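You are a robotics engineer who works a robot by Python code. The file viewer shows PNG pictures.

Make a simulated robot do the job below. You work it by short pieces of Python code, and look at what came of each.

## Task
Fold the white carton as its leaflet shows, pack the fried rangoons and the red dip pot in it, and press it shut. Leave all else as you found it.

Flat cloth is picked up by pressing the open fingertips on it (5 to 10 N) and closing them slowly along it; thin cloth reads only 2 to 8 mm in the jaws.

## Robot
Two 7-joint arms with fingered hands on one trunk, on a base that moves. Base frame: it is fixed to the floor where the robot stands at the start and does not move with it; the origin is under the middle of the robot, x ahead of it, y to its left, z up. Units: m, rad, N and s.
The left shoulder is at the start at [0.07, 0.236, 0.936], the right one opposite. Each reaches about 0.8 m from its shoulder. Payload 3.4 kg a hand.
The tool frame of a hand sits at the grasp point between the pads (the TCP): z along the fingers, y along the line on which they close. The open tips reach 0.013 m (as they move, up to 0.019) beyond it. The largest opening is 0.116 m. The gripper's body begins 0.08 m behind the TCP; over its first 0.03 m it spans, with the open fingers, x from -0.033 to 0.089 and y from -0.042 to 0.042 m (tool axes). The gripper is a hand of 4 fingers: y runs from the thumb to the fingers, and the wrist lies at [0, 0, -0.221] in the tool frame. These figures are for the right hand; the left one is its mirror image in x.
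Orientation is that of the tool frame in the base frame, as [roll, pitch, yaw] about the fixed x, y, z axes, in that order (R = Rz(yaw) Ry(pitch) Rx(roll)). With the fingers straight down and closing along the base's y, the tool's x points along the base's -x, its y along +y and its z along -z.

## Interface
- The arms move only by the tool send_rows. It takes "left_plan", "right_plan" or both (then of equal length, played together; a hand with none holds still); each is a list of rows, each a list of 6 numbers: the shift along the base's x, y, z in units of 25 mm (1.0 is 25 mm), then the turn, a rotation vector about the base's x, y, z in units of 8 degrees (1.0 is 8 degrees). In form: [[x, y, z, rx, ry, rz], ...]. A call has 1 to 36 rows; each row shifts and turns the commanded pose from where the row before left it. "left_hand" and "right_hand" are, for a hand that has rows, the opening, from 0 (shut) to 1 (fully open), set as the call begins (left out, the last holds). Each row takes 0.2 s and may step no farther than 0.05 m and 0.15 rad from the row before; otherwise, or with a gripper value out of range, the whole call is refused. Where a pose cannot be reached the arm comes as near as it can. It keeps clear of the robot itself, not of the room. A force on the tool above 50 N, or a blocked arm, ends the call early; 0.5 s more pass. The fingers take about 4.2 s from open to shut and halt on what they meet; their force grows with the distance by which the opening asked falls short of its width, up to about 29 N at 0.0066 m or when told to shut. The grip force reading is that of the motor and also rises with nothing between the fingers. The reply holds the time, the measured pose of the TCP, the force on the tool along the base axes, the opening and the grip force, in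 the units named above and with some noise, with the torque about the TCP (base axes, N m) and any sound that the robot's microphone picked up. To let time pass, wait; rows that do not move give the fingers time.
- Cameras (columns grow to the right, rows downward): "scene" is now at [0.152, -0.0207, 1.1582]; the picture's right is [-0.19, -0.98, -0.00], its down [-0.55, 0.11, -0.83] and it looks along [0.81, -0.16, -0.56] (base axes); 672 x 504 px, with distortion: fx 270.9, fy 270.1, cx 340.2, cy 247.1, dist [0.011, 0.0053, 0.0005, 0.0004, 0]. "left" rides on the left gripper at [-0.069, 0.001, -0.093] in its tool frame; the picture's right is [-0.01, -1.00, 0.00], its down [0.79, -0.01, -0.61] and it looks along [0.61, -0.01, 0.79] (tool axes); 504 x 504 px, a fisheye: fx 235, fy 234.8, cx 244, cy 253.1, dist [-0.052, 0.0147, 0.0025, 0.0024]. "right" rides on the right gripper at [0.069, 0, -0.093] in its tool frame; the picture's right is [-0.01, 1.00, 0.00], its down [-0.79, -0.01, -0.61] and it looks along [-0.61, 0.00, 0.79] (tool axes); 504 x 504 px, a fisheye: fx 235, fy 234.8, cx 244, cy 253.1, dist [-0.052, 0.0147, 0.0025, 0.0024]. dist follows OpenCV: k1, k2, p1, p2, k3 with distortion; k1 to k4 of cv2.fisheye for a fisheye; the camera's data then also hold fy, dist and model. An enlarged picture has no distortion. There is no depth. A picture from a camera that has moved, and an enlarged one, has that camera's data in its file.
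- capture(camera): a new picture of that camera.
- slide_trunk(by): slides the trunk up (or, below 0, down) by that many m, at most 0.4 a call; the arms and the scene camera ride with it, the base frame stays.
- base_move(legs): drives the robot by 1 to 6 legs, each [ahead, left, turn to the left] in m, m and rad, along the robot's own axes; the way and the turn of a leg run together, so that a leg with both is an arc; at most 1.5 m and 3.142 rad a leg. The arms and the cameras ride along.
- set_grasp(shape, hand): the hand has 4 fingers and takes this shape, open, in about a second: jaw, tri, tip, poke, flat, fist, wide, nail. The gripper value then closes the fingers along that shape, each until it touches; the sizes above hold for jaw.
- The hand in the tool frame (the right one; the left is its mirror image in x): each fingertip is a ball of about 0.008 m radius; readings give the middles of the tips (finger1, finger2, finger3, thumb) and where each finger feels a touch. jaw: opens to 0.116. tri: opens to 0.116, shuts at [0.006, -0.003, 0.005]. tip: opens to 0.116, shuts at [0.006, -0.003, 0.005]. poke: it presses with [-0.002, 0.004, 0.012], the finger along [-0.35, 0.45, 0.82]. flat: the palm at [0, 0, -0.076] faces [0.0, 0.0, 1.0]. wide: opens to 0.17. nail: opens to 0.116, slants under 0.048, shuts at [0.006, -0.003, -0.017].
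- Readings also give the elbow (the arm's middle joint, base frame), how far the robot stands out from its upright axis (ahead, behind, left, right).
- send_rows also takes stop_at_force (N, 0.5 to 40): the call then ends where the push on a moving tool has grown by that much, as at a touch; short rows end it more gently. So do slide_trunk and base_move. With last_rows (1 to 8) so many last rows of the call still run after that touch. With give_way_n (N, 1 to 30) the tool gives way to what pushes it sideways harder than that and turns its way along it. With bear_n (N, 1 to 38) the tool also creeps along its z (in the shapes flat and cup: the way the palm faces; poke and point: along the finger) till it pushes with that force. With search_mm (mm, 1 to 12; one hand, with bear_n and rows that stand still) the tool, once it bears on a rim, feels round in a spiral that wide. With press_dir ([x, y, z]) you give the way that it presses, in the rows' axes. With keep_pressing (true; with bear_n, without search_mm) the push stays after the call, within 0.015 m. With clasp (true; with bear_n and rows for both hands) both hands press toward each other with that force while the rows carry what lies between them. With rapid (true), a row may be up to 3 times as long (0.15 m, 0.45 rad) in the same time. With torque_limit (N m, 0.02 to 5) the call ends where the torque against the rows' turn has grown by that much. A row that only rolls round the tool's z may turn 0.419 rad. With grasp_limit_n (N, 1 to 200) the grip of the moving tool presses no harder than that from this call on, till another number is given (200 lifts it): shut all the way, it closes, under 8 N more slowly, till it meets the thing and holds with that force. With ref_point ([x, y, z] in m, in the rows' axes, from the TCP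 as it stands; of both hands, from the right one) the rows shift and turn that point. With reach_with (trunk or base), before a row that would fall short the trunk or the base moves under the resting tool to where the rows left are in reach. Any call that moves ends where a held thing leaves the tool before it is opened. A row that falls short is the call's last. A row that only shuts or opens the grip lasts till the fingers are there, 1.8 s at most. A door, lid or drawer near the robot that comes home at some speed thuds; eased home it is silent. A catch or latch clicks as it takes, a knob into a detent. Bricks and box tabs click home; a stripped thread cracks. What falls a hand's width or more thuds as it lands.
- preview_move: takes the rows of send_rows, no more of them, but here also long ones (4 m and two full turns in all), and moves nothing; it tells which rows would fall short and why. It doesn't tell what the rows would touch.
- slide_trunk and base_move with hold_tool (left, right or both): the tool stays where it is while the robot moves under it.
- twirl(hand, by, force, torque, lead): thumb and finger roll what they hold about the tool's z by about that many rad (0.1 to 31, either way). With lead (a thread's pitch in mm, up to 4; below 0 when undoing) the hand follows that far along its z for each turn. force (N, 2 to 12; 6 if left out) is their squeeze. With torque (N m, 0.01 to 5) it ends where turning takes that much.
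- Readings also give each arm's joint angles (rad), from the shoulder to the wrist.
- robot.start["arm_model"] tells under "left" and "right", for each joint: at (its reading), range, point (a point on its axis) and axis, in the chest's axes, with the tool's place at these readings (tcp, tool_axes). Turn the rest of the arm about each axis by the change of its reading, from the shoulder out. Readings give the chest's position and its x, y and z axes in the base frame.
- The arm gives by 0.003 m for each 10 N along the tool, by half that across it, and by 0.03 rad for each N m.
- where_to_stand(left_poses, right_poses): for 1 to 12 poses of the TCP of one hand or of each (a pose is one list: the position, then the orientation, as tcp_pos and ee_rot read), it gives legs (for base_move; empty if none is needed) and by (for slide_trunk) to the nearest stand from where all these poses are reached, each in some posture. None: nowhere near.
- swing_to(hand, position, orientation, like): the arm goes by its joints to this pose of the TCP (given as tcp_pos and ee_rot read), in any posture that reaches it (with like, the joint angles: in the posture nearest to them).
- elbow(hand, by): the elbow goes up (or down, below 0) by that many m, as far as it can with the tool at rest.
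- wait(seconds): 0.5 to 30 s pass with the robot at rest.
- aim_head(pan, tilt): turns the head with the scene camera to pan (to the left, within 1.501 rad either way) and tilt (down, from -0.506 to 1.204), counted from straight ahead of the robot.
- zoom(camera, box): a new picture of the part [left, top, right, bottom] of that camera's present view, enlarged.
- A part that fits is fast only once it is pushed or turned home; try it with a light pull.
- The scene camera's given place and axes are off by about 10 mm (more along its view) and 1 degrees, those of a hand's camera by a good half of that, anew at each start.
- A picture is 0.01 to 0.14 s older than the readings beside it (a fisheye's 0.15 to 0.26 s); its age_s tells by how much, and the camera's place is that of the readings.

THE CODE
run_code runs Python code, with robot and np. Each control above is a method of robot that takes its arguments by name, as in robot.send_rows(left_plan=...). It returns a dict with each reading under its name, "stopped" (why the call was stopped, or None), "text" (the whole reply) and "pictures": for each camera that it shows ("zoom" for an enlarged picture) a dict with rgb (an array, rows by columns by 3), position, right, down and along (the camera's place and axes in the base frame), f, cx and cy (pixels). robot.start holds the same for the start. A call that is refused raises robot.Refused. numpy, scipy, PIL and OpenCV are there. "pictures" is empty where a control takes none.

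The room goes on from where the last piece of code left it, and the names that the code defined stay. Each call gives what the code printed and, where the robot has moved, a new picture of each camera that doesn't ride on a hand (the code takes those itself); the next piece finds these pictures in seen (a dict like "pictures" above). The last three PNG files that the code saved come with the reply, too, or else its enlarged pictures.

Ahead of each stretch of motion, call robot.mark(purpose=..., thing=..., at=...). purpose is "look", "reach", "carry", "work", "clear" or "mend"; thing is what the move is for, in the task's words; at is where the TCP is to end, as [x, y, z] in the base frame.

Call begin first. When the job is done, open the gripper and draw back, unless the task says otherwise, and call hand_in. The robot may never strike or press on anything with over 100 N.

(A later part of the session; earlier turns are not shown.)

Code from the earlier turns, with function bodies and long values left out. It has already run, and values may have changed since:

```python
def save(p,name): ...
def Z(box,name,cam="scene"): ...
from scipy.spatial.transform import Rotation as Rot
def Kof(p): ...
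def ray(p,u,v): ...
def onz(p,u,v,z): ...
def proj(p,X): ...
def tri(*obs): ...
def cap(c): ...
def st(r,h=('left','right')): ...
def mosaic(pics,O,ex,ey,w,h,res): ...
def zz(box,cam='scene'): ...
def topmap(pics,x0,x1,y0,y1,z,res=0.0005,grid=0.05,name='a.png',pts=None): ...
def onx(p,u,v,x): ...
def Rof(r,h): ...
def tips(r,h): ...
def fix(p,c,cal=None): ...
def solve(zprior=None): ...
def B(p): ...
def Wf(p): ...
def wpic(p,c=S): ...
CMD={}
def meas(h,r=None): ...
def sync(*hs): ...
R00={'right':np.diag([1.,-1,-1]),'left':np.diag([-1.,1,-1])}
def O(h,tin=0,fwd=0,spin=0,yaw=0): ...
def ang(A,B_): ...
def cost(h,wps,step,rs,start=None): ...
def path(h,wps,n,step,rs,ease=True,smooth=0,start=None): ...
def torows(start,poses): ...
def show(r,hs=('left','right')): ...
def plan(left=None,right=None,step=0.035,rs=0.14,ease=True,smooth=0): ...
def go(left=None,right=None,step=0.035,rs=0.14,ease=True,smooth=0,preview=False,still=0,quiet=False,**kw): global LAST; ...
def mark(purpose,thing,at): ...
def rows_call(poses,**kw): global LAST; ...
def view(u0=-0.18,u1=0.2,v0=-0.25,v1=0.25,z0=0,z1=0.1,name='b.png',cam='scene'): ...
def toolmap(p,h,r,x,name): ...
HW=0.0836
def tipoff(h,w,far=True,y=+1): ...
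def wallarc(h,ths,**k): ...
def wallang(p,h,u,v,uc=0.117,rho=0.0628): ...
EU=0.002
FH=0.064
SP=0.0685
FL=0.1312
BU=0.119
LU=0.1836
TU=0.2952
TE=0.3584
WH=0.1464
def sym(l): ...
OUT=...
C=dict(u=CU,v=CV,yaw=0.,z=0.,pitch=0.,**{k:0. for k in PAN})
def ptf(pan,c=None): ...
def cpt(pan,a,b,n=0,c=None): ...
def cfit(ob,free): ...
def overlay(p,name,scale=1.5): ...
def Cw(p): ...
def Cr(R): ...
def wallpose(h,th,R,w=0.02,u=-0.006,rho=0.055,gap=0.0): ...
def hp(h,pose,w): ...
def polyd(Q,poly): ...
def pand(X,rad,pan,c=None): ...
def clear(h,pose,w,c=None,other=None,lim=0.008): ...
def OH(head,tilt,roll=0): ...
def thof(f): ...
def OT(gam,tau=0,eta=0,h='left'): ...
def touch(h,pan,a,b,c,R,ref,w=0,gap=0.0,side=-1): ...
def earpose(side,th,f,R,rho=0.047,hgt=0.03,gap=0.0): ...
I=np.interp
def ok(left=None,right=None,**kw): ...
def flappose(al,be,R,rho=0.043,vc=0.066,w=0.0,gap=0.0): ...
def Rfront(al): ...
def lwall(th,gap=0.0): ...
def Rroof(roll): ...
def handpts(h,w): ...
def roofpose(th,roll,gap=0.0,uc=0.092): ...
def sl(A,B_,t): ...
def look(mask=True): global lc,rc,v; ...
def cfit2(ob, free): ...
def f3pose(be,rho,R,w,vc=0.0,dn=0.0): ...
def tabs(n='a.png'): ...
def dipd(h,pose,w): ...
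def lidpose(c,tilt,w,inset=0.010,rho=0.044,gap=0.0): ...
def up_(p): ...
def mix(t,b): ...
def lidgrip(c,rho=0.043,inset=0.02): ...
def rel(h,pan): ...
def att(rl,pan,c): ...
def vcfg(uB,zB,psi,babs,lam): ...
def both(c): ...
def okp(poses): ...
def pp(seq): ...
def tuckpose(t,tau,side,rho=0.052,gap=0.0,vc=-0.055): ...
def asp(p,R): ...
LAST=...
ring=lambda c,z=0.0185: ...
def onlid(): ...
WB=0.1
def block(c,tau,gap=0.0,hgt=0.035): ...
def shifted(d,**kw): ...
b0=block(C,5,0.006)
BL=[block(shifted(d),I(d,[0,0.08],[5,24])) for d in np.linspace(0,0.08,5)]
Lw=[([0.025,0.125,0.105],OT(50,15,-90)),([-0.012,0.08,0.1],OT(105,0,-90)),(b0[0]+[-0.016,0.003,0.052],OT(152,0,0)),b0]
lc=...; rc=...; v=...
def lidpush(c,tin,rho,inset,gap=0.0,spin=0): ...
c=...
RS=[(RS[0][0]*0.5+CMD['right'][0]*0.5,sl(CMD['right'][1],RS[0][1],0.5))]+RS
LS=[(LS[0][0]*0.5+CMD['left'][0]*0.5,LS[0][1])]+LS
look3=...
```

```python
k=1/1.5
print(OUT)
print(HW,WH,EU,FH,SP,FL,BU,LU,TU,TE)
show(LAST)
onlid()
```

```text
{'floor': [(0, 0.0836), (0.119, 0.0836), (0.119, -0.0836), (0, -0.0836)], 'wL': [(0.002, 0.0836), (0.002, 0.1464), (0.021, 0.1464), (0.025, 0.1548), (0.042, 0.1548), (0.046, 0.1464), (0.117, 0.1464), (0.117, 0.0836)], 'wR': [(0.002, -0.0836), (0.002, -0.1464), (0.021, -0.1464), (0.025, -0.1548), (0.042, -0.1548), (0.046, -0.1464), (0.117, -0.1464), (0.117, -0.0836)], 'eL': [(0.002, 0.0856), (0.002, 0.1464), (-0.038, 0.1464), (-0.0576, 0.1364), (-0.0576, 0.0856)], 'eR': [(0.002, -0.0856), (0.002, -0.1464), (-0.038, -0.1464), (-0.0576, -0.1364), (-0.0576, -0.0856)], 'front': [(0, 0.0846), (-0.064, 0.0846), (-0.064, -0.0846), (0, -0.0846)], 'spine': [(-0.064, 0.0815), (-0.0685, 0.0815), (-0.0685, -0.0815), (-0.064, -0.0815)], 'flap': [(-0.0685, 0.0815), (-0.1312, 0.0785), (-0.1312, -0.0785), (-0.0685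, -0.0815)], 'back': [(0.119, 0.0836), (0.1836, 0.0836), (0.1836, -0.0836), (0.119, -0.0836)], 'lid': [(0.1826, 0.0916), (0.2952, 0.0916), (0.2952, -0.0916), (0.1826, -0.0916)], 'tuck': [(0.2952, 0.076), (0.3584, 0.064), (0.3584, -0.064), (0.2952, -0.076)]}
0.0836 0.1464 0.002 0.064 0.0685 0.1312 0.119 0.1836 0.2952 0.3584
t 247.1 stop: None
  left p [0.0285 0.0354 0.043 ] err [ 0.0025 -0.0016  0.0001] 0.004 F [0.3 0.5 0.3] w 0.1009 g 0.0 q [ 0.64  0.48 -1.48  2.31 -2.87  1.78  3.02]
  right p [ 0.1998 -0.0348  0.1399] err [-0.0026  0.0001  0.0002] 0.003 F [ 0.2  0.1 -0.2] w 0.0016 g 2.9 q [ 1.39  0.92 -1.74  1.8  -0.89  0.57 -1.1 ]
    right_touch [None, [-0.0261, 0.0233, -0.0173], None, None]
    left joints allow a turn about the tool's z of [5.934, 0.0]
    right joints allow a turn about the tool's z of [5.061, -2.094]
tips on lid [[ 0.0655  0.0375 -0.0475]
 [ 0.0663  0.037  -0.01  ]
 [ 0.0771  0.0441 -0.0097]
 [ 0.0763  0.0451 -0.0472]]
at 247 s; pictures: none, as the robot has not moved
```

```python
ob=[(v,'lid',TU,0.0916,228*k,129*k),(v,'lid',TU,-0.0916,751*k,185*k),(v,'tuck',TE,0.064,254*k,238*k),(v,'tuck',TE,-0.064,659*k,281*k),
(v,'lid',LU,0.0916,285*k,305*k),(v,'lid',LU,-0.0916,724*k,353*k),(v,'floor',BU,HW,321*k,392*k),(v,'floor',BU,-HW,691*k,437*k)]
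cfit2(ob,['back','lid','tuck'])
def loc(p,c=None):
    R,t=ptf('floor',c); return (p-t)@R+[0,0,0.001]
path=[(85,5),(88,15),(85,35),(74,58),(64,76),(54,91),(48,101),(47,111),(60,105),(75,94),(88,84),(90,90)]
for b,l in path:
    c=dict(C,back=b,lid=l); tin=I(b+l,[90,150],[55,40])
    P=lidpush(c,tin,0.066,0.04)
    print((b,l),'tip',np.round(loc(cpt('tuck',TE+0.002,0,0,c)),3)[[0,2]],'crease',np.round(loc(cpt('lid',TU,0,0,c)),3)[[0,2]],'R',np.round(P[0],3),clear('right',P,0,c,other=(CMD['left'],WB)),'L',clear('left',meas('left'),WB,c,lim=0.02))
```

```text
{'back': 85.3649, 'lid': 4.7574, 'tuck': 68.278} res [ 3.7  2.5  3.9  0.7  4.2  0.   4.8  0.2 -0.9 -0.   0.2  0.1 -0.2  1.3 -0.1 -0.7]
(85, 5) tip [0.064 0.201] crease [0.125 0.177] R [ 0.204 -0.035  0.137] {'lid': (1.0, 79), 'tuck': (1.0, 79)} L {'wR': (12.9, 44), 'eL': (-3.4, 66), 'eR': (-1.3, 44), 'front': (-1.2, 66), 'spine': (5.0, 49), 'flap': (3.3, 66)}
(88, 15) tip [0.032 0.184] crease [0.096 0.174] R [ 0.185 -0.031  0.14 ] {'lid': (1.1, 56)} L {'wR': (12.9, 44), 'eL': (-3.4, 66), 'eR': (-1.3, 44), 'front': (-1.2, 66), 'spine': (5.0, 49), 'flap': (3.3, 66)}
(85, 35) tip [0.004 0.153] crease [0.069 0.162] R [ 0.168 -0.027  0.136] {'lid': (1.1, 44)} L {'wR': (12.9, 44), 'eL': (-3.4, 66), 'eR': (-1.3, 44), 'front': (-1.2, 66), 'spine': (5.0, 49), 'flap': (3.3, 66)}
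(74, 58) tip [0.001 0.123] crease [0.062 0.146] R [ 0.168 -0.026  0.127] {'lid': (1.1, 44)} L {'wR': (12.9, 44), 'eL': (-3.4, 66), 'eR': (-1.3, 44), 'front': (-1.2, 66), 'spine': (5.0, 49), 'flap': (3.3, 66)}
(64, 76) tip [0.004 0.1  ] crease [0.062 0.131] R [ 0.171 -0.026  0.118] {'lid': (1.0, 44)} L {'wR': (12.9, 44), 'eL': (-3.4, 66), 'eR': (-1.3, 44), 'front': (-1.2, 66), 'spine': (5.0, 49), 'flap': (3.3, 66)}
(54, 91) tip [0.011 0.081] crease [0.066 0.117] R [ 0.177 -0.027  0.108] {'lid': (1.0, 44)} L {'wR': (12.9, 44), 'eL': (-3.4, 66), 'eR': (-1.3, 44), 'front': (-1.2, 66), 'spine': (5.0, 49), 'flap': (3.3, 66)}
(48, 101) tip [0.015 0.067] crease [0.067 0.106] R [ 0.179 -0.027  0.1  ] {'lid': (0.9, 44)} L {'wR': (12.9, 44), 'eL': (-3.4, 66), 'eR': (-1.3, 44), 'front': (-1.2, 66), 'spine': (5.0, 49), 'flap': (3.3, 66)}
(47, 111) tip [0.015 0.043] crease [0.06 0.09] R [ 0.174 -0.026  0.09 ] {'lid': (0.8, 44)} L {'wR': (12.9, 44), 'eL': (-3.4, 66), 'eR': (-1.3, 44), 'front': (-1.2, 66), 'spine': (5.0, 49), 'flap': (3.3, 66), 'tuck': (14.3, 66)}
(60, 105) tip [0.005 0.034] crease [0.044 0.086] R [ 0.159 -0.024  0.092] {'lid': (0.7, 44)} L {'wR': (12.9, 44), 'eL': (-3.4, 66), 'eR': (-1.3, 44), 'front': (-1.2, 66), 'spine': (5.0, 49), 'flap': (3.3, 66), 'tuck': (7.9, 66)}
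(75, 94) tip [-0.009  0.03 ] crease [0.026 0.085] R [ 0.141 -0.022  0.094] {'lid': (0.7, 44)} L {'wR': (12.9, 44), 'eL': (-3.4, 66), 'eR': (-1.3, 44), 'front': (-1.2, 66), 'spine': (5.0, 49), 'flap': (3.3, 66), 'tuck': (-1.8, 66)}
(88, 84) tip [-0.022  0.024] crease [0.011 0.081] R [ 0.126 -0.02   0.093] {'lid': (0.6, 44)} L {'wR': (12.9, 44), 'eL': (-3.4, 66), 'eR': (-1.3, 44), 'front': (-1.2, 66), 'spine': (5.0, 49), 'flap': (3.3, 66), 'tuck': (-8.5, 67)}
(90, 90) tip [-0.017  0.005] crease [0.007 0.066] R [ 0.122 -0.02   0.084] {'wR': (5.8, 54), 'lid': (0.5, 44)} L {'wR': (12.9, 44), 'eL': (-3.4, 66), 'eR': (-1.3, 44), 'front': (-1.2, 66), 'spine': (5.0, 49), 'flap': (3.3, 66), 'lid': (11.6, 48), 'tuck': (-2.6, 66)}
at 247 s; pictures: none, as the robot has not moved
```

```python
def lp(b,l,rho=0.066,inset=0.04):
    c=dict(C,back=b,lid=l); return lidpush(c,I(b+l,[90,150],[55,40]),rho,inset)
W1=[lp(88,12),lp(88,22),lp(87,32),lp(85,43)]
for b,l in [(85,43),(90,38),(92,40)]: print(clear('left',meas('left'),WB,dict(C,back=b,lid=l),lim=0.03).get('tuck'))
print(ok(None,W1,step=0.004))
mark('work','carton lid',W1[-1][0])
go(right=W1,step=0.004,rs=0.04,stop_at_force=8)
look3()
```

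```text
(25.1, 65)
(19.6, 112)
(10.3, 64)
Traceback (most recent call last):
  File "code92", line 5, in <module>
    print(ok(None,W1,step=0.004))
          ~~^^^^^^^^^^^^^^^^^^^^
  File "code39", line 3, in ok
    PP,n=plan(left,right,**kw); k_=int(np.ceil(n/36)); idx=list(range(n-1,-1,-k_))[::-1]
         ~~~~^^^^^^^^^^^^^^^^^
  File "code16", line 47, in plan
    return {h:path(h,w,n,step,rs,ease,smooth) for h,w in W_.items()},n
              ~~~~^^^^^^^^^^^^^^^^^^^^^^^^^^^
TypeError: 'list' object is not callable
at 247 s; pictures: none, as the robot has not moved
```

```python
import linecache,ast
src=''.join(linecache.getlines('code16'))
for n_ in ast.parse(src).body:
    if isinstance(n_,ast.FunctionDef) and n_.name=='path':
        s_=ast.get_source_segment(src,n_); print(s_); exec(s_,globals())
# which other helper names are no longer functions?
for i in range(1,93):
    try: t_=ast.parse(''.join(linecache.getlines('code%d'%i)))
    except Exception: continue
    for n_ in ast.walk(t_):
        if isinstance(n_,ast.FunctionDef) and n_.name in globals() and not callable(globals()[n_.name]): print('lost',n_.name,i)
print(ok(None,W1,step=0.004))
```

```text
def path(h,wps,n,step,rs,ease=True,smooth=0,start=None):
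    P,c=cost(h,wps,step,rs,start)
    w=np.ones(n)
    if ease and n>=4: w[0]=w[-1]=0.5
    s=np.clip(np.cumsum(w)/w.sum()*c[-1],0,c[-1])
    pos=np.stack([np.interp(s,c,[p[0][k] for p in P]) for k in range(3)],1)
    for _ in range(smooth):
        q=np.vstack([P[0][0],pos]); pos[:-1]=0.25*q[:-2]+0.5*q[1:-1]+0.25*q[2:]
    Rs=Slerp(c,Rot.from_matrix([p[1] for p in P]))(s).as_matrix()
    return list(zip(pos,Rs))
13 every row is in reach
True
at 247 s; pictures: scene
```

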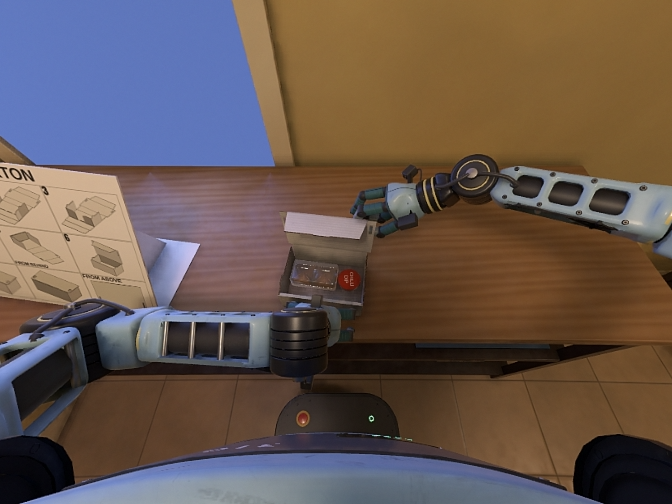

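```python
mark('work','carton lid',W1[-1][0])
go(right=W1,step=0.004,rs=0.04,stop_at_force=8)
C.update(back=85,lid=43)
look3()
```

```text
t 250.2 stop: None
  left p [0.0283 0.0355 0.0431] err [ 0.0023 -0.0015  0.0002] 0.004 F [-0.2  1.8 -0.2] w 0.1008 g 0.0 q [ 0.64  0.48 -1.48  2.31 -2.86  1.78  3.01]
  right p [ 0.1587 -0.0241  0.1314] err [-0.0009  0.0013 -0.0009] 0.003 F [ 1.3 -0.   0.3] w 0.0014 g 3.2 q [ 1.64  0.89 -2.    1.99 -1.19  0.5  -0.69]
    left_touch [None, [0.0254, 0.0582, 0.0067], None, None]
    right joints allow a turn about the tool's z of [4.538, -2.269]
at 250 s; pictures: scene, b.png, a.png, c.png
```

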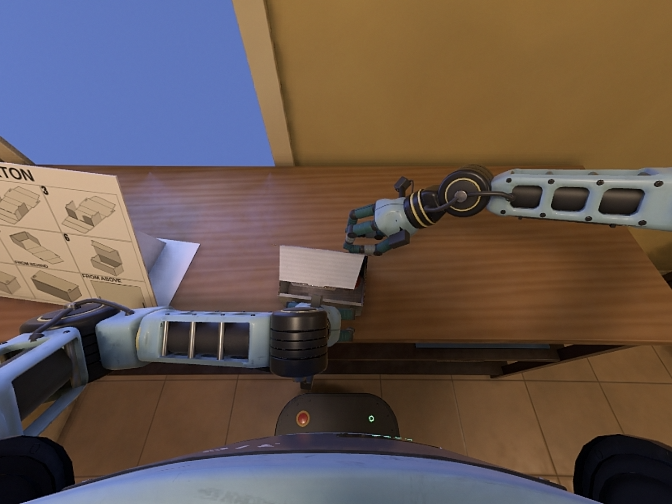

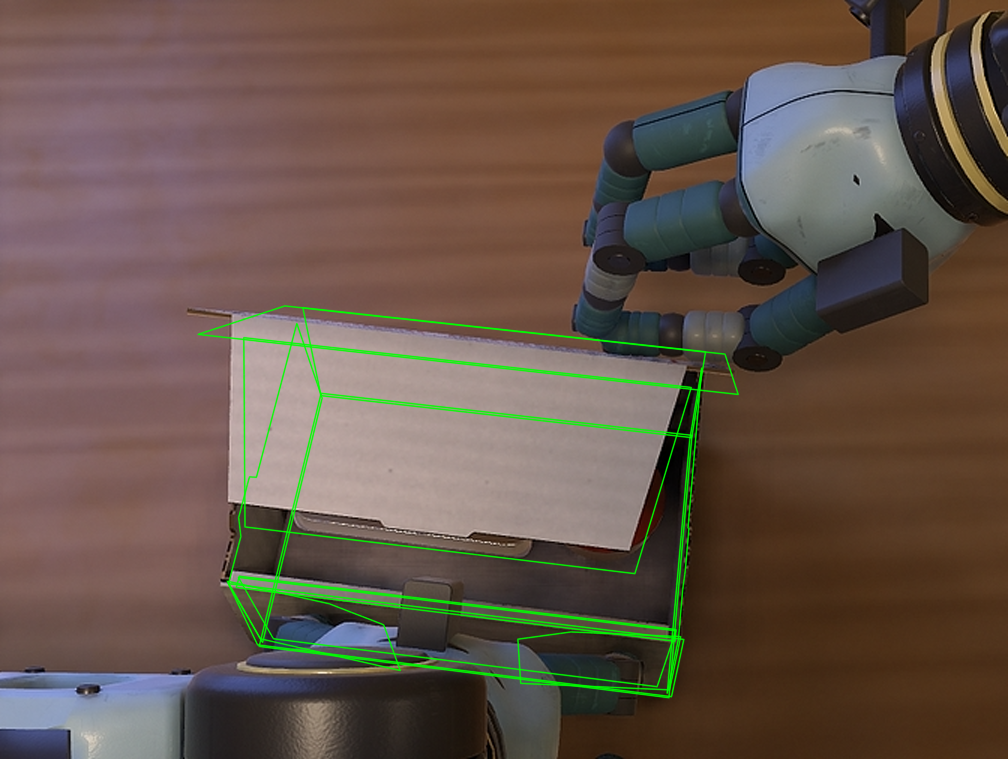

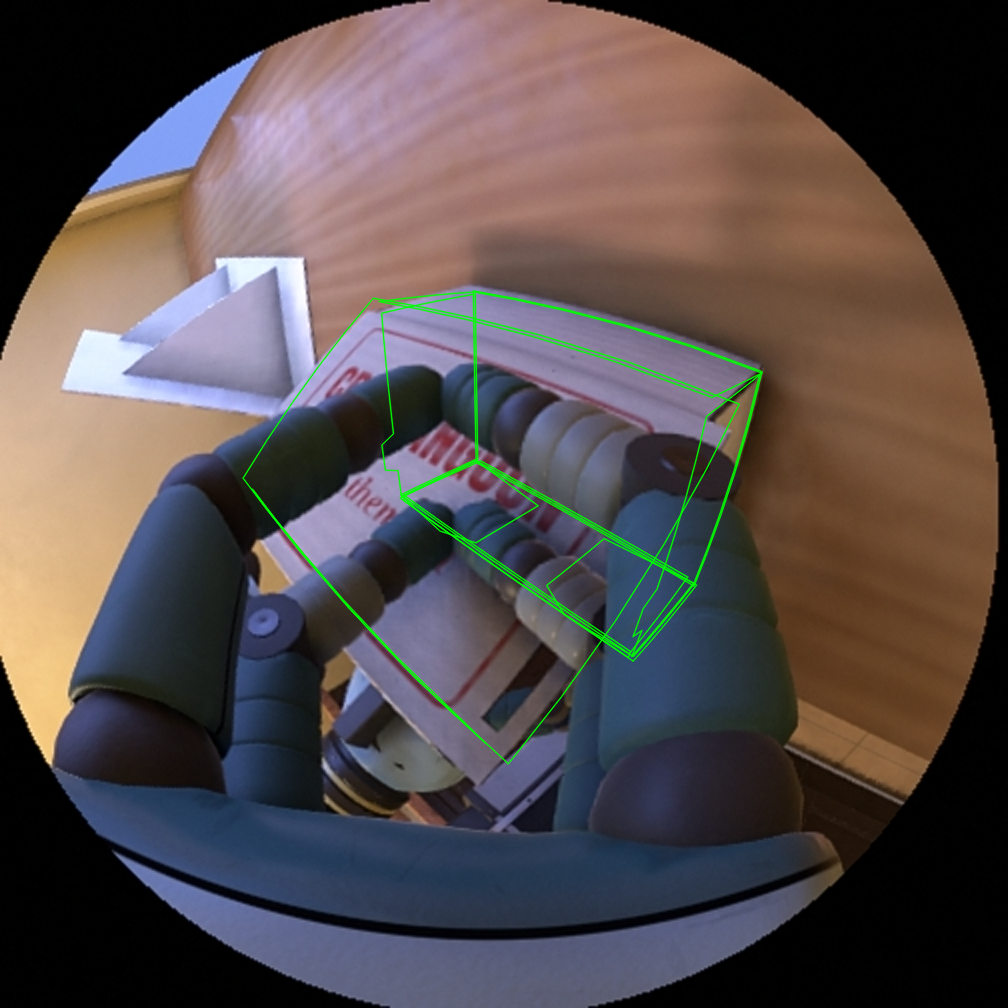

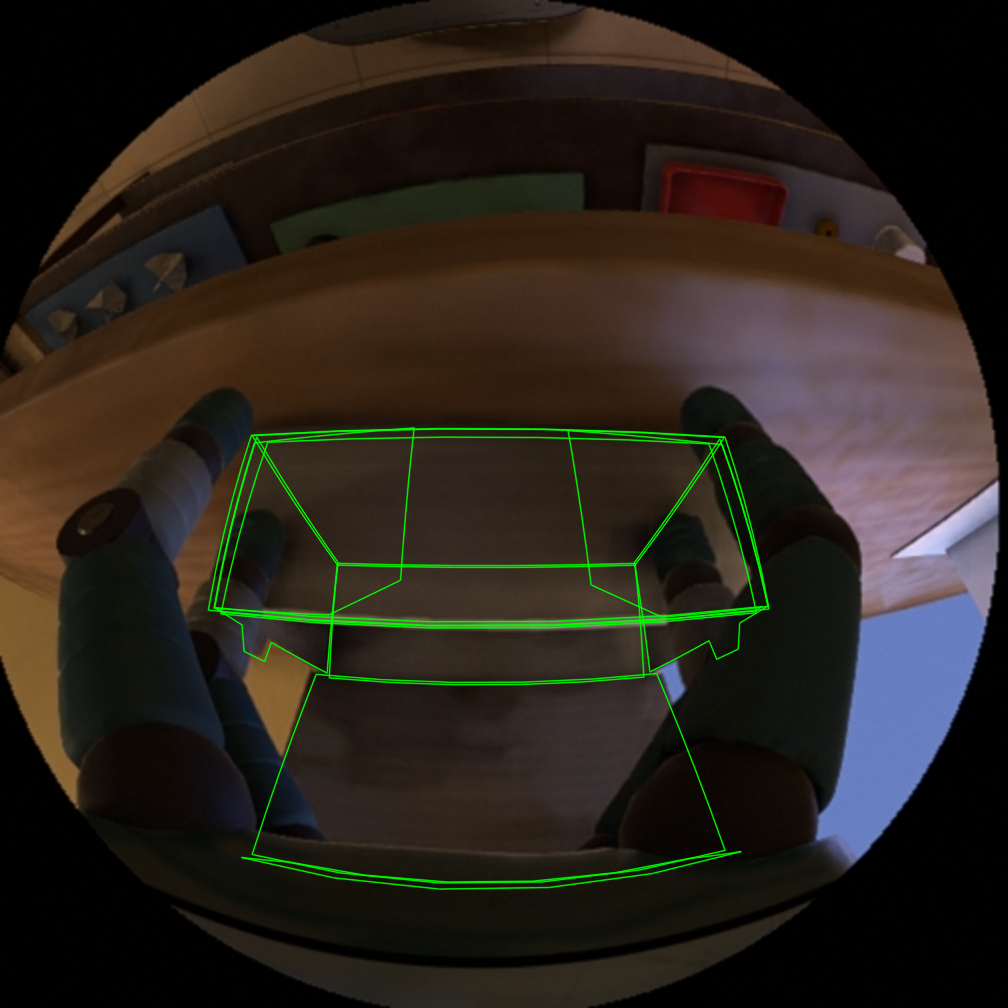

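```python
ob=[(v,'lid',TU,0.0916,187*k,311*k),(v,'lid',TU,-0.0916,732*k,373*k),(v,'tuck',TE,0.064,229*k,502*k),(v,'tuck',TE,-0.064,630*k,550*k)]
cfit2(ob,['back','lid','tuck'])
onlid()
print('tip',np.round(loc(cpt('tuck',TE+0.002,0,0)),3))
print(clear('right',meas('right'),0), clear('left',meas('left'),WB,lim=0.03))
P=handpts('left',WB); X,rad=hp('left',meas('left'),WB); L_=np.array([loc(x) for x in X])
for i in np.argsort(-(L_[:,0]+rad))[:25]: print(i,np.round(P[i],3),np.round(L_[i],3))
```

```text
{'back': 111.0048, 'lid': 0.0041, 'tuck': 75.5597} res [ 1.9  0.8  6.5  0.  -0.   0.2  4.7  0.5]
tips on lid [[ 0.0467  0.0415 -0.0534]
 [ 0.0606  0.0415 -0.0181]
 [ 0.0694  0.0502 -0.0209]
 [ 0.0557  0.0508 -0.0561]]
tip [-0.009 -0.     0.158]
{} {'wL': (26.0, 66), 'wR': (13.0, 44), 'eL': (-3.2, 66), 'eR': (-1.1, 44), 'front': (-1.1, 66), 'spine': (5.2, 49), 'flap': (3.4, 66), 'tuck': (14.9, 130), 'table': (22.7, 22)}
66 [ 0.019 -0.058  0.005  0.008] [-0.007  0.051  0.046]
44 [0.019 0.058 0.005 0.008] [-0.008 -0.064  0.046]
67 [ 0.019 -0.057  0.002  0.008] [-0.009  0.051  0.049]
45 [0.019 0.057 0.002 0.008] [-0.009 -0.063  0.049]
68 [ 0.019 -0.057 -0.001  0.008] [-0.01   0.051  0.052]
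46 [ 0.019  0.057 -0.001  0.008] [-0.01  -0.063  0.052]
69 [ 0.019 -0.057 -0.004  0.009] [-0.011  0.051  0.054]
47 [ 0.019  0.057 -0.004  0.009] [-0.011 -0.063  0.055]
70 [ 0.019 -0.057 -0.007  0.009] [-0.012  0.051  0.057]
48 [ 0.019  0.057 -0.007  0.009] [-0.013 -0.063  0.058]
71 [ 0.019 -0.057 -0.01   0.009] [-0.014  0.05   0.06 ]
49 [ 0.019  0.057 -0.01   0.009] [-0.014 -0.063  0.06 ]
72 [ 0.019 -0.056 -0.013  0.009] [-0.015  0.05   0.063]
50 [ 0.019  0.056 -0.013  0.009] [-0.015 -0.062  0.063]
73 [ 0.019 -0.056 -0.016  0.009] [-0.016  0.05   0.066]
51 [ 0.019  0.056 -0.016  0.009] [-0.016 -0.062  0.066]
74 [ 0.019 -0.056 -0.019  0.009] [-0.017  0.05   0.068]
52 [ 0.019  0.056 -0.019  0.009] [-0.017 -0.062  0.069]
75 [ 0.019 -0.056 -0.022  0.01 ] [-0.019  0.05   0.071]
53 [ 0.019  0.056 -0.022  0.01 ] [-0.019 -0.062  0.071]
76 [ 0.019 -0.056 -0.025  0.01 ] [-0.02   0.049  0.074]
54 [ 0.019  0.056 -0.025  0.01 ] [-0.02  -0.062  0.074]
77 [ 0.019 -0.055 -0.028  0.01 ] [-0.021  0.049  0.077]
55 [ 0.019  0.055 -0.028  0.01 ] [-0.021 -0.061  0.077]
78 [ 0.019 -0.055 -0.032  0.01 ] [-0.022  0.049  0.079]
at 250 s; pictures: none, as the robot has not moved
```

```python
from PIL import Image
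Image.fromarray(rc['rgb']).resize((1008,1008),Image.LANCZOS).save('a.png')
Image.fromarray(np.clip(lc['rgb'].astype(float)*2,0,255).astype('uint8')).resize((1008,1008),Image.LANCZOS).save('c.png')
```

```text
at 250 s; pictures: a.png, c.png
```

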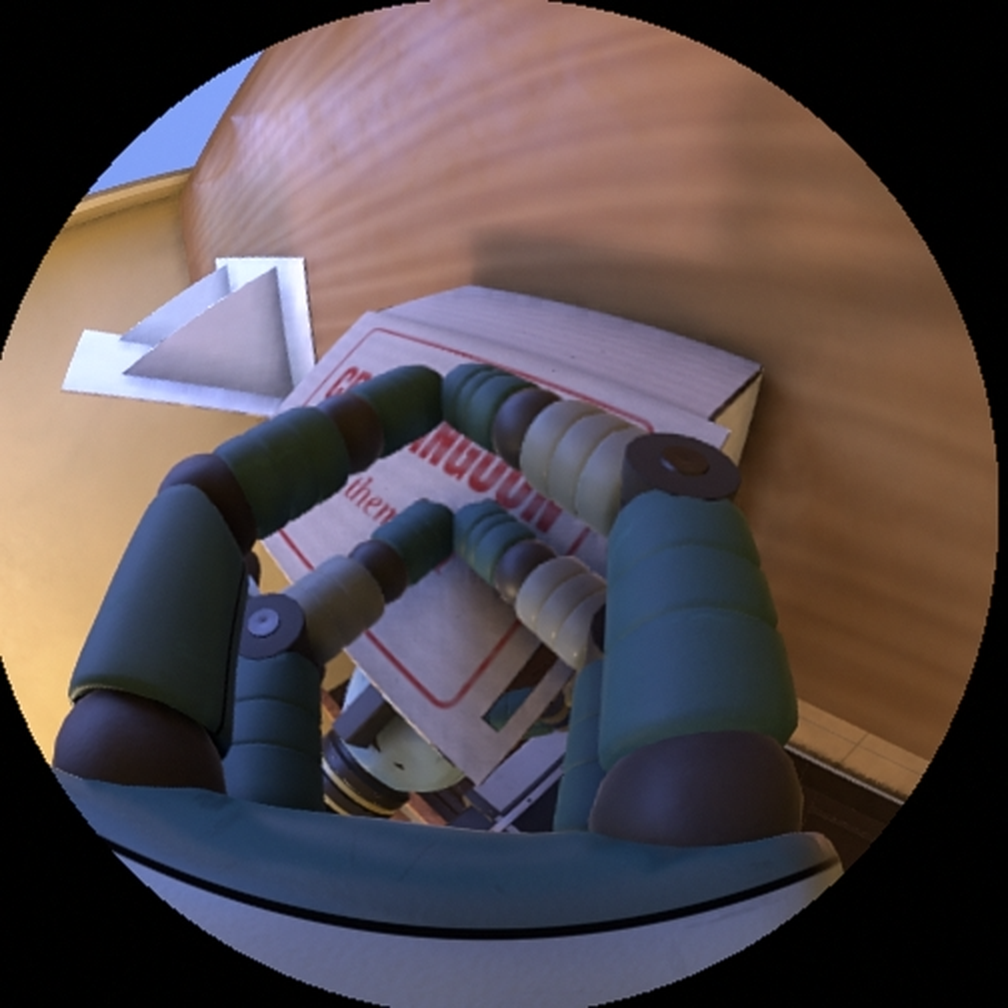

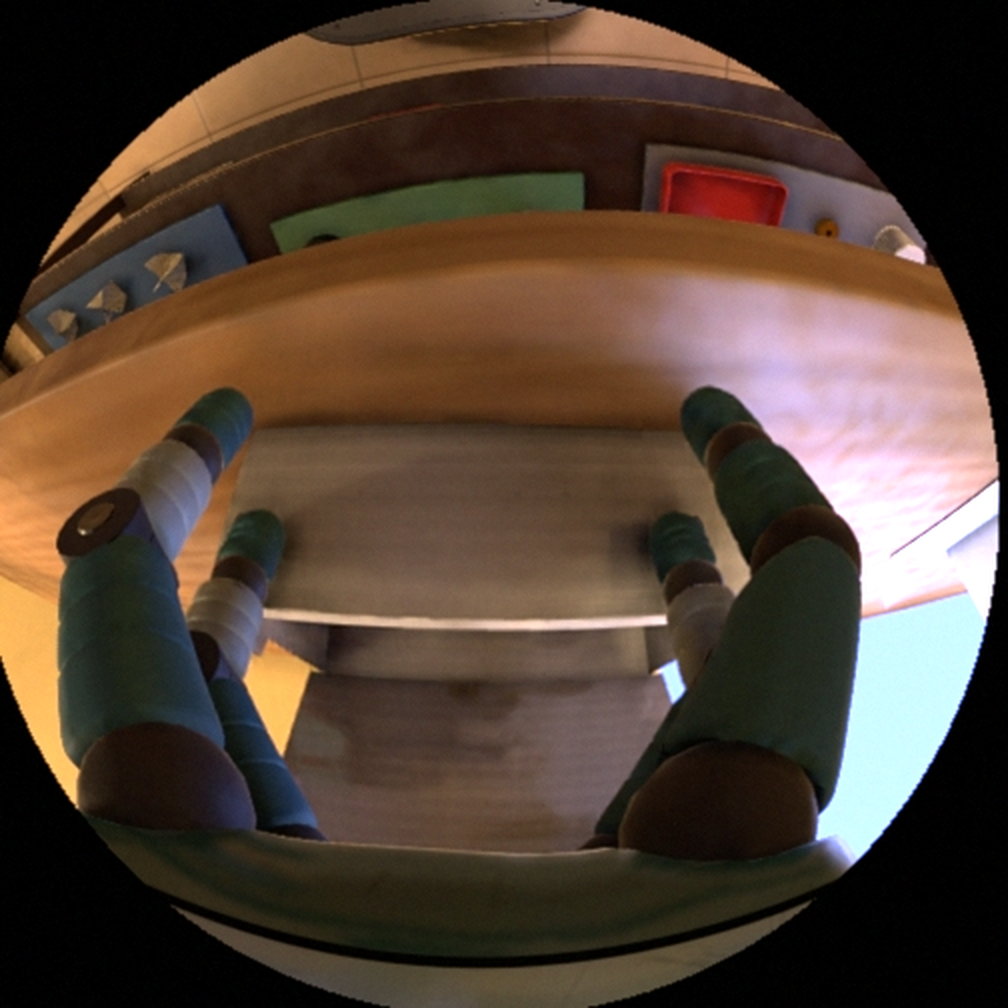

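```python
C.update(back=90,lid=33,tuck=68)
ob+= [(rc,'lid',LU,0.0916,366/2,311/2),(rc,'lid',LU,-0.0916,730/2,431/2),(rc,'lid',TU,-0.0916,480/2,786/2),(rc,'floor',BU,HW,471/2,285/2),(rc,'floor',BU,-HW,762/2,366/2),
(lc,'lid',LU,-0.0916,312/2,673/2),(lc,'lid',LU,0.0916,661/2,674/2)]
cfit2(ob,['back','lid','tuck'])
onlid()
print('tip',np.round(loc(cpt('tuck',TE+0.002,0,0)),3))
print(clear('right',meas('right'),0), clear('left',meas('left'),WB,lim=0.03))
for i in range(88,len(P)): print(i,np.round(P[i],3),np.round(L_[i],3)) if P[i,0]>0.015 else None
for i in list(range(66,88,3)): print(i,np.round(P[i],3),np.round(L_[i],3))
```

```text
{'back': 93.1955, 'lid': 27.7539, 'tuck': 65.0831} res [ 4.8  1.8  5.8  0.6  2.5 -0.5  4.7 -0.5  2.7  1.7 -0.3  1.4  1.6 -3.   1.2  2.3 -0.3  2.1 -1.4  0.1  0.4 -0.8]
tips on lid [[ 0.0433  0.0415 -0.0418]
 [ 0.0631  0.0415 -0.0093]
 [ 0.0712  0.0502 -0.0136]
 [ 0.0517  0.0508 -0.046 ]]
tip [-0.007 -0.     0.154]
{'lid': (-0.6, 44)} {'wL': (26.0, 66), 'wR': (13.0, 44), 'eL': (-3.2, 66), 'eR': (-1.1, 44), 'front': (-1.1, 66), 'spine': (5.2, 49), 'flap': (3.4, 66), 'tuck': (17.4, 130), 'table': (22.7, 22)}
112 [ 0.021 -0.03  -0.09   0.013] [-0.044  0.024  0.134]
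113 [ 0.021 -0.03  -0.11   0.013] [-0.052  0.024  0.152]
114 [ 0.021 -0.03  -0.125  0.013] [-0.058  0.024  0.166]
115 [ 0.021 -0.01  -0.09   0.013] [-0.044  0.004  0.134]
116 [ 0.021 -0.01  -0.11   0.013] [-0.052  0.004  0.152]
117 [ 0.021 -0.01  -0.125  0.013] [-0.058  0.004  0.166]
118 [ 0.021  0.01  -0.09   0.013] [-0.044 -0.016  0.134]
119 [ 0.021  0.01  -0.11   0.013] [-0.052 -0.016  0.152]
120 [ 0.021  0.01  -0.125  0.013] [-0.058 -0.016  0.166]
121 [ 0.021  0.03  -0.09   0.013] [-0.044 -0.036  0.134]
122 [ 0.021  0.03  -0.11   0.013] [-0.052 -0.036  0.152]
123 [ 0.021  0.03  -0.125  0.013] [-0.058 -0.036  0.166]
130 [ 0.04   0.    -0.11   0.012] [-0.035 -0.006  0.16 ]
131 [ 0.04   0.    -0.125  0.012] [-0.041 -0.006  0.174]
66 [ 0.019 -0.058  0.005  0.008] [-0.007  0.051  0.046]
69 [ 0.019 -0.057 -0.004  0.009] [-0.011  0.051  0.054]
72 [ 0.019 -0.056 -0.013  0.009] [-0.015  0.05   0.063]
75 [ 0.019 -0.056 -0.022  0.01 ] [-0.019  0.05   0.071]
78 [ 0.019 -0.055 -0.032  0.01 ] [-0.022  0.049  0.079]
81 [ 0.019 -0.055 -0.041  0.011] [-0.026  0.049  0.088]
84 [ 0.019 -0.041 -0.06   0.012] [-0.034  0.035  0.105]
87 [ 0.019 -0.027 -0.079  0.012] [-0.041  0.021  0.123]
at 250 s; pictures: none, as the robot has not moved
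```

```python
C.update(back=92,lid=29.5,tuck=66)
def rp(A,rho,b=92,inset=0.0435,tin=None):
    c=dict(C,back=b,lid=A-b); p,R=lidpush(c,tin or I(A,[121,150],[45.5,40]),rho,inset); return p-[0.001,0,0.0005],R
def lt(u,z,tau,vv=0.0):
    R=OT(180,tau,0); Rf,t=ptf('floor'); return t+Rf@[u,vv,z-0.001]-R@[0.019,0,0.005],R
def ltk(A,t,s,tau,b=92,gap=0.0):
    q=loc(cpt('tuck',TU+s,0,-0.009-gap,dict(C,back=b,lid=A-b,tuck=t))); return lt(q[0],q[2],tau)
print(rp(121.5,0.062)[0],CMD['right'][0], lt(-0.0075,0.046,24,-0.006)[0],meas('left')[0])
W2=0.06
S=[(127,66,CMD['left']),(133,66,CMD['left']),(136,66,lt(-0.020,0.062,21,-0.004)),(138,66,lt(-0.033,0.085,16,-0.002)),(138,66,lt(-0.043,0.112,12)),(138,66,lt(-0.036,0.131,12)),(138,66,ltk(138,66,0.046,12,gap=0.003))]
S+=[(138,t,ltk(138,t,I(t,[66,120],[0.045,0.041]),I(t,[66,120],[12,20]))) for t in (75,90,105,120)]
for A,t,Lp in S:
    c=dict(C,lid=A-92,tuck=t); Rp=rp(A,0.062)
    print(A,t,'tip',np.round(loc(cpt('tuck',TE+0.002,0,0,c)),3)[[0,2]],np.round(Lp[0],3),clear('left',Lp,WB,c,other=(Rp,0),lim=0.012),clear('right',Rp,0,c))
print(ok([s[2] for s in S[2:]],None,step=0.008))
```

```text
[ 0.16  -0.022  0.132] [ 0.1596 -0.0254  0.1323] [0.0284 0.0357 0.0428] [0.0283 0.0355 0.0431]
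127 66 tip [-0.014  0.14 ] [0.026 0.037 0.043] {'eL': (-0.6, 66), 'eR': (1.3, 44), 'front': (1.5, 66), 'spine': (7.7, 71), 'flap': (6.0, 66)} {'lid': (-0.0, 44)}
133 66 tip [-0.021  0.126] [0.026 0.037 0.043] {'eL': (-0.6, 66), 'eR': (1.3, 44), 'front': (1.5, 66), 'spine': (7.7, 71), 'flap': (6.0, 66), 'tuck': (11.2, 64)} {'lid': (-0.0, 44)}
136 66 tip [-0.024  0.119] [0.016 0.039 0.06 ] {'eL': (9.4, 66), 'eR': (11.1, 44), 'front': (11.6, 66), 'spine': (11.9, 66), 'tuck': (6.6, 60)} {'lid': (-0.0, 44)}
138 66 tip [-0.026  0.114] [0.003 0.043 0.085] {'tuck': (6.2, 75)} {'lid': (-0.0, 44)}
138 66 tip [-0.026  0.114] [-0.006  0.046  0.113] {'tuck': (10.2, 44)} {'lid': (-0.0, 44)}
138 66 tip [-0.026  0.114] [0.001 0.045 0.132] {'tuck': (11.4, 66)} {'lid': (-0.0, 44)}
138 66 tip [-0.026  0.114] [0.023 0.042 0.133] {'tuck': (3.0, 44)} {'lid': (-0.0, 44)}
138 75 tip [-0.021  0.105] [0.028 0.042 0.124] {'tuck': (0.0, 44)} {'lid': (-0.0, 44)}
138 90 tip [-0.01   0.092] [0.035 0.041 0.114] {'tuck': (0.0, 44)} {'lid': (-0.0, 44)}
138 105 tip [0.004 0.082] [0.043 0.04  0.106] {'tuck': (0.0, 66)} {'lid': (-0.0, 44)}
138 120 tip [0.02  0.076] [0.053 0.039 0.1  ] {'tuck': (0.0, 44)} {'lid': (-0.0, 44)}
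22 left hand would fall short: row 9, 10, 12 (row 9: joint 6, 7 at its end (1 is at the shoulder); short by 0.005 m and 0.017 rad; another posture of the arm reaches the last pose; with reach_with the robot looks for a place from which the rows are in reach)
False
at 250 s; pictures: scene
```

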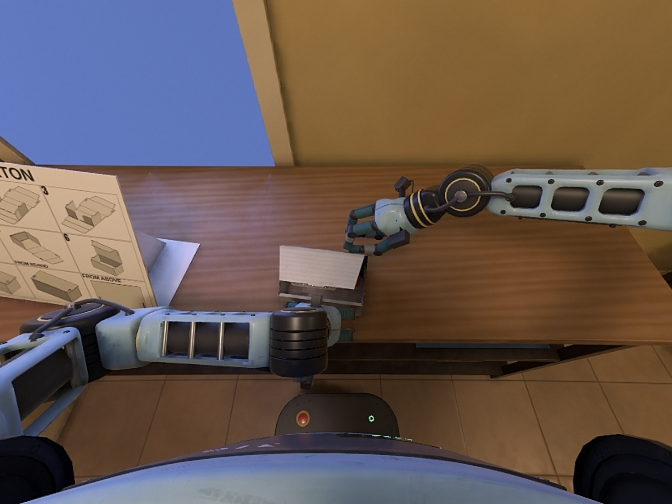

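```python
def lt(u,z,tau,vv=0.0,eta=0,gam=180):
    R=OT(gam,tau,eta); Rf,t=ptf('floor'); return t+Rf@[u,vv,z-0.001]-R@[0.019,0,0.005],R
def ltk(A,t,s,tau,b=92,gap=0.0,**kw):
    q=loc(cpt('tuck',TU+s,0,-0.009-gap,dict(C,back=b,lid=A-b,tuck=t))); return lt(q[0],q[2],tau,**kw)
def mkS(eta,tau,vv=0.0):
    S=[(127,66,CMD['left']),(133,66,CMD['left']),(136,66,lt(-0.020,0.062,I(.25,[0,1],[24,tau]),-0.004,eta*.25)),(138,66,lt(-0.034,0.085,I(.6,[0,1],[24,tau]),vv/2,eta*.6)),(138,66,lt(-0.043,0.112,tau,vv,eta)),(138,66,lt(-0.036,0.131,tau,vv,eta)),(138,66,ltk(138,66,0.046,tau,gap=0.003,eta=eta,vv=vv))]
    return S+[(138,t,ltk(138,t,I(t,[66,120],[0.045,0.041]),I(t,[66,120],[tau,22]),eta=eta,vv=vv)) for t in (75,90,105,120)]
for eta,tau in [(0,18),(0,24),(8,15),(-8,15),(15,15)]:
    S=mkS(eta,tau); print(eta,tau,np.round(S[5][2][1][:,2],2)); ok([s[2] for s in S[2:]],None,step=0.008)
```

```text
0 18 [ 0.31 -0.04 -0.95]
22 left hand would fall short: row 10, 12 (row 10: joint 6, 7 at its end (1 is at the shoulder); short by 0.01 m and 0.017 rad; another posture of the arm reaches the last pose; with reach_with the robot looks for a place from which the rows are in reach)
0 24 [ 0.4  -0.05 -0.91]
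22 left hand would fall short: row 10, 12 (row 10: joint 4, 5, 6, 7 at its end (1 is at the shoulder); short by 0.007 m and 0.0 rad; another posture of the arm reaches the last pose; with reach_with the robot looks for a place from which the rows are in reach)
8 15 [ 0.26  0.   -0.97]
22 left hand would fall short: row 8, 9, 10, 12 (row 8: joint 6, 7 at its end (1 is at the shoulder); short by 0.005 m and 0.017 rad; another posture of the arm reaches the last pose; with reach_with the robot looks for a place from which the rows are in reach)
-8 15 [ 0.25 -0.07 -0.97]
22 left hand would fall short: row 11, 13 (row 11: joint 6, 7 at its end (1 is at the shoulder); short by 0.008 m and 0.0 rad; another posture of the arm reaches the last pose; with reach_with the robot looks for a place from which the rows are in reach)
15 15 [ 0.26  0.03 -0.97]
22 left hand would fall short: row 8, 9, 10, 12 (row 8: joint 6, 7 at its end (1 is at the shoulder); short by 0.01 m and 0.017 rad; another posture of the arm reaches the last pose; with reach_with the robot looks for a place from which the rows are in reach)
at 250 s; pictures: scene
```

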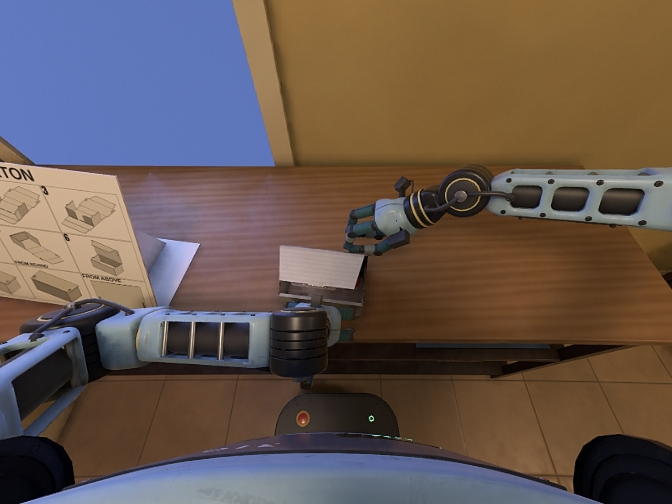

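```python
def OL(gam,tau,tin): return Cr((Rot.from_euler('y',-tau,degrees=True)*Rot.from_euler('x',-tin,degrees=True)*Rot.from_euler('z',gam,degrees=True)).as_matrix()@R00['left'])
print(ang(OL(180,24,0),CMD['left'][1]))
def lt(u,z,tau,vv=0.0,tin=0,gam=180):
    R=OL(gam,tau,tin); Rf,t=ptf('floor'); return t+Rf@[u,vv,z-0.001]-R@[0.019,0,0.005],R
def ltk(A,t,s,tau,b=92,gap=0.0,vv=0,tin=0,gam=180):
    return touch('left','tuck',TU+s,vv,dict(C,back=b,lid=A-b,tuck=t),OL(gam,tau,tin),[0.019,0,0.005],w=0,gap=gap)
def mkS(tin,tau,gam=180,vv=0.015):
    f=lambda a:dict(tau=I(a,[0,1],[24,tau]),vv=I(a,[0,1],[-0.006,vv]),tin=tin*a,gam=I(a,[0,1],[180,gam]))
    S=[(136,66,lt(-0.020,0.062,**f(.2))),(138,66,lt(-0.035,0.085,**f(.55))),(138,66,lt(-0.044,0.112,**f(.9))),(138,66,lt(-0.036,0.134,**f(1))),(138,66,ltk(138,66,0.046,gap=0.003,**f(1)))]
    return S+[(138,t,ltk(138,t,I(t,[66,120],[0.045,0.040]),**f(1))) for t in (75,90,105,120)]
for tin,tau,gam in [(15,15,180),(25,15,180),(20,15,165),(20,20,150)]:
    S=mkS(tin,tau,gam); print(tin,tau,gam,np.round(S[5][2][1][:,2],2)); ok([s[2] for s in S],None,step=0.008)
```

```text
0.0
15 15 180 [ 0.21 -0.29 -0.93]
23 left hand would fall short: row 8, 9, 10, 11, 13 (row 8: joint 4, 7 at its end (1 is at the shoulder); short by 0.007 m and 0.017 rad; another posture of the arm reaches the last pose; with reach_with the robot looks for a place from which the rows are in reach)
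25 15 180 [ 0.18 -0.45 -0.88]
23 left hand would fall short: row 7, 8, 9, 10, 11, 13 (row 7: joint 4 at its end (1 is at the shoulder); short by 0.008 m and 0.035 rad; another posture of the arm reaches the last pose; with reach_with the robot looks for a place from which the rows are in reach)
20 15 165 [ 0.2  -0.37 -0.91]
23 left hand would fall short: row 7, 8, 9, 10, 11, 13 (row 7: joint 4 at its end (1 is at the shoulder); short by 0.004 m and 0.017 rad; another posture of the arm reaches the last pose; with reach_with the robot looks for a place from which the rows are in reach)
20 20 150 [ 0.27 -0.38 -0.88]
22 left hand would fall short: row 7, 8, 9, 10, 11, 12 (row 7: joint 4 at its end (1 is at the shoulder); short by 0.01 m and 0.052 rad; another posture of the arm reaches the last pose; with reach_with the robot looks for a place from which the rows are in reach)
at 250 s; pictures: scene
```

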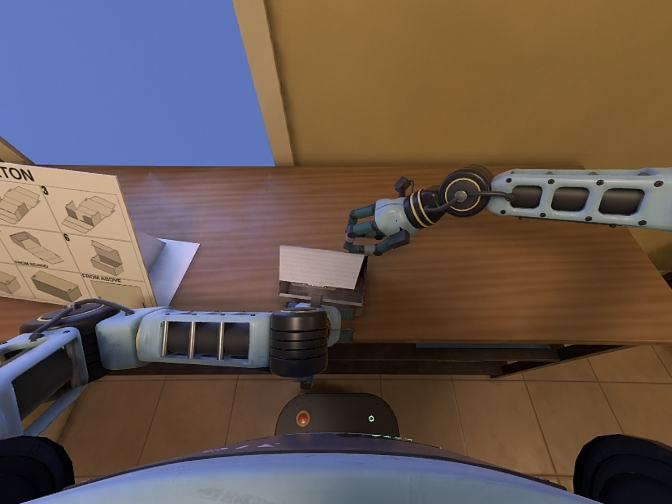

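```python
for tin,tau,gam,vv in [(10,8,175,0),(15,5,170,0),(8,12,175,-0.005),(20,3,165,0.005)]:
    S=mkS(tin,tau,gam,vv); print(tin,tau,gam,np.round(S[5][2][1][:,2],2)); ok([s[2] for s in S],None,step=0.008)
```

```text
10 8 175 [ 0.11 -0.19 -0.98]
23 every row is in reach
15 5 170 [ 0.05 -0.27 -0.96]
23 every row is in reach
8 12 175 [ 0.19 -0.16 -0.97]
22 every row is in reach
20 3 165 [ 0.   -0.35 -0.94]
22 every row is in reach
at 250 s; pictures: scene
```

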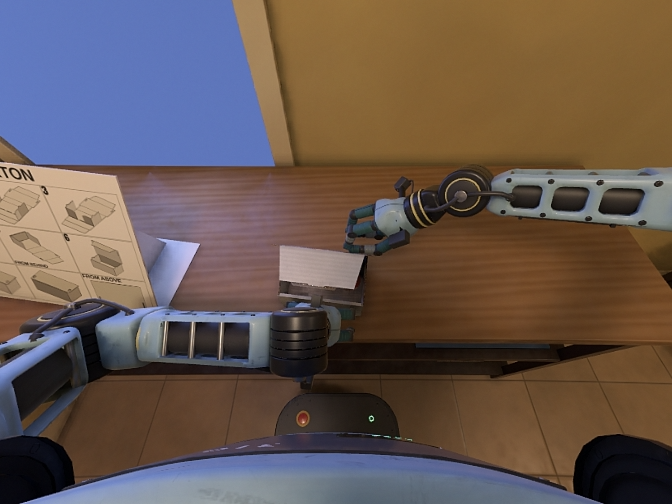

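```python
def mkS(tin=10,tau=9,gam=175,vv=0.0):
    f=lambda a:dict(tau=I(a,[0,1],[24,tau]),vv=I(a,[0,1],[-0.006,vv]),tin=tin*a,gam=I(a,[0,1],[180,gam]))
    S=[(136,66,lt(-0.022,0.062,**f(.2))),(138,66,lt(-0.037,0.085,**f(.55))),(138,66,lt(-0.045,0.112,**f(.9))),(138,66,lt(-0.036,0.134,**f(1))),(138,66,ltk(138,66,0.046,gap=0.003,**f(1)))]
    return S+[(138,t,ltk(138,t,I(t,[66,120],[0.045,0.040]),**dict(f(1),tau=I(t,[66,120],[tau,18])))) for t in (75,90,105,118)]
S=mkS()
for (A,t,Lp),w_ in zip(S,[0.085,0.065,0.045,0.03,0.015,0,0,0,0]):
    c=dict(C,lid=A-92,tuck=t); Rp=rp(A,0.062)
    print(A,t,np.round(Lp[0],3),clear('left',Lp,w_,c,other=(Rp,0),lim=0.014))
ok([s[2] for s in S],None,step=0.008)
```

```text
136 66 [0.014 0.039 0.06 ] {'eL': (9.1, 66), 'eR': (14.0, 44), 'front': (12.2, 66), 'spine': (12.6, 66), 'tuck': (7.5, 83)}
138 66 [-0.     0.044  0.085] {'tuck': (7.5, 76)}
138 66 [-0.008  0.048  0.113] {'tuck': (9.4, 68)}
138 66 [0.001 0.048 0.136] {'tuck': (9.6, 66)}
138 66 [0.023 0.045 0.135] {'tuck': (1.6, 66)}
138 75 [0.028 0.044 0.126] {'tuck': (-0.0, 66)}
138 90 [0.034 0.044 0.116] {'tuck': (0.0, 66)}
138 105 [0.043 0.042 0.107] {'tuck': (0.0, 66)}
138 118 [0.051 0.041 0.102] {'tuck': (-0.0, 66)}
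23 every row is in reach
at 250 s; pictures: scene
```

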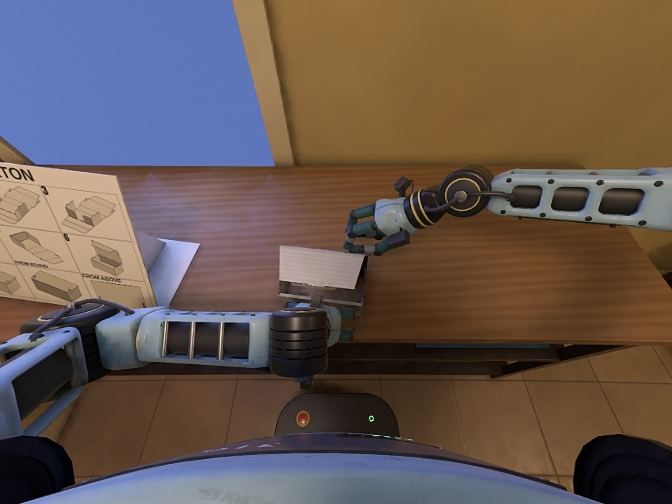

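```python
RI=dict(inset=0.0405)
Wr=[rp(A,0.062,**RI) for A in (128,135)]
mark('work','carton lid',Wr[-1][0])
r=go(right=Wr,step=0.005,rs=0.04,ease=False)
if not r['stopped']:
    mark('reach','tuck flap of the carton lid',S[3][2][0])
    Lp,n=plan([s[2] for s in S[:4]],None,0.008,0.06,True,1); Lp=Lp['left']
    Rp=[rp(I(i,[-1,1],[135,138]),0.062,**RI) for i in range(n)]
    r=rows_call({'left':Lp,'right':Rp},left_hand=0,grasp_limit_n=10)
C.update(lid=46)
look3()
```

```text
t 251.6 stop: None
  left p [0.0283 0.0356 0.0431] err [ 0.0023 -0.0014  0.0002] 0.004 F [ 0.2 -0.7 -0.1] w 0.1008 g 0.1 q [ 0.64  0.48 -1.48  2.31 -2.86  1.78  3.01]
  right p [ 0.1452 -0.02    0.1234] err [-0.0018  0.0029 -0.0011] 0.001 F [-0.1 -0.4  0.4] w 0.002 g 2.7 q [ 1.68  0.86 -2.06  2.03 -1.29  0.48 -0.56]
    left_touch [None, [0.0249, 0.0579, 0.0081], None, None]
    right joints allow a turn about the tool's z of [4.363, -2.443]
t 255.0 stop: None
  left p [0.0023 0.0474 0.1355] err [ 0.0011 -0.0004 -0.0001] 0.003 F [-0.2  0.5  0.2] w 0.0069 g 0.1 q [ 0.68  0.52 -1.09  2.48 -2.27  1.91  2.9 ]
  right p [ 0.1426 -0.0201  0.1229] err [-0.0019  0.0025  0.0004] 0.001 F [-0.2  0.2  0.5] w 0.0021 g 3.3 q [ 1.69  0.86 -2.07  2.04 -1.31  0.48 -0.53]
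    left joints allow a turn about the tool's z of [6.283, -0.175]
    right joints allow a turn about the tool's z of [4.363, -2.443]
at 255 s; pictures: scene, b.png, a.png, c.png
```

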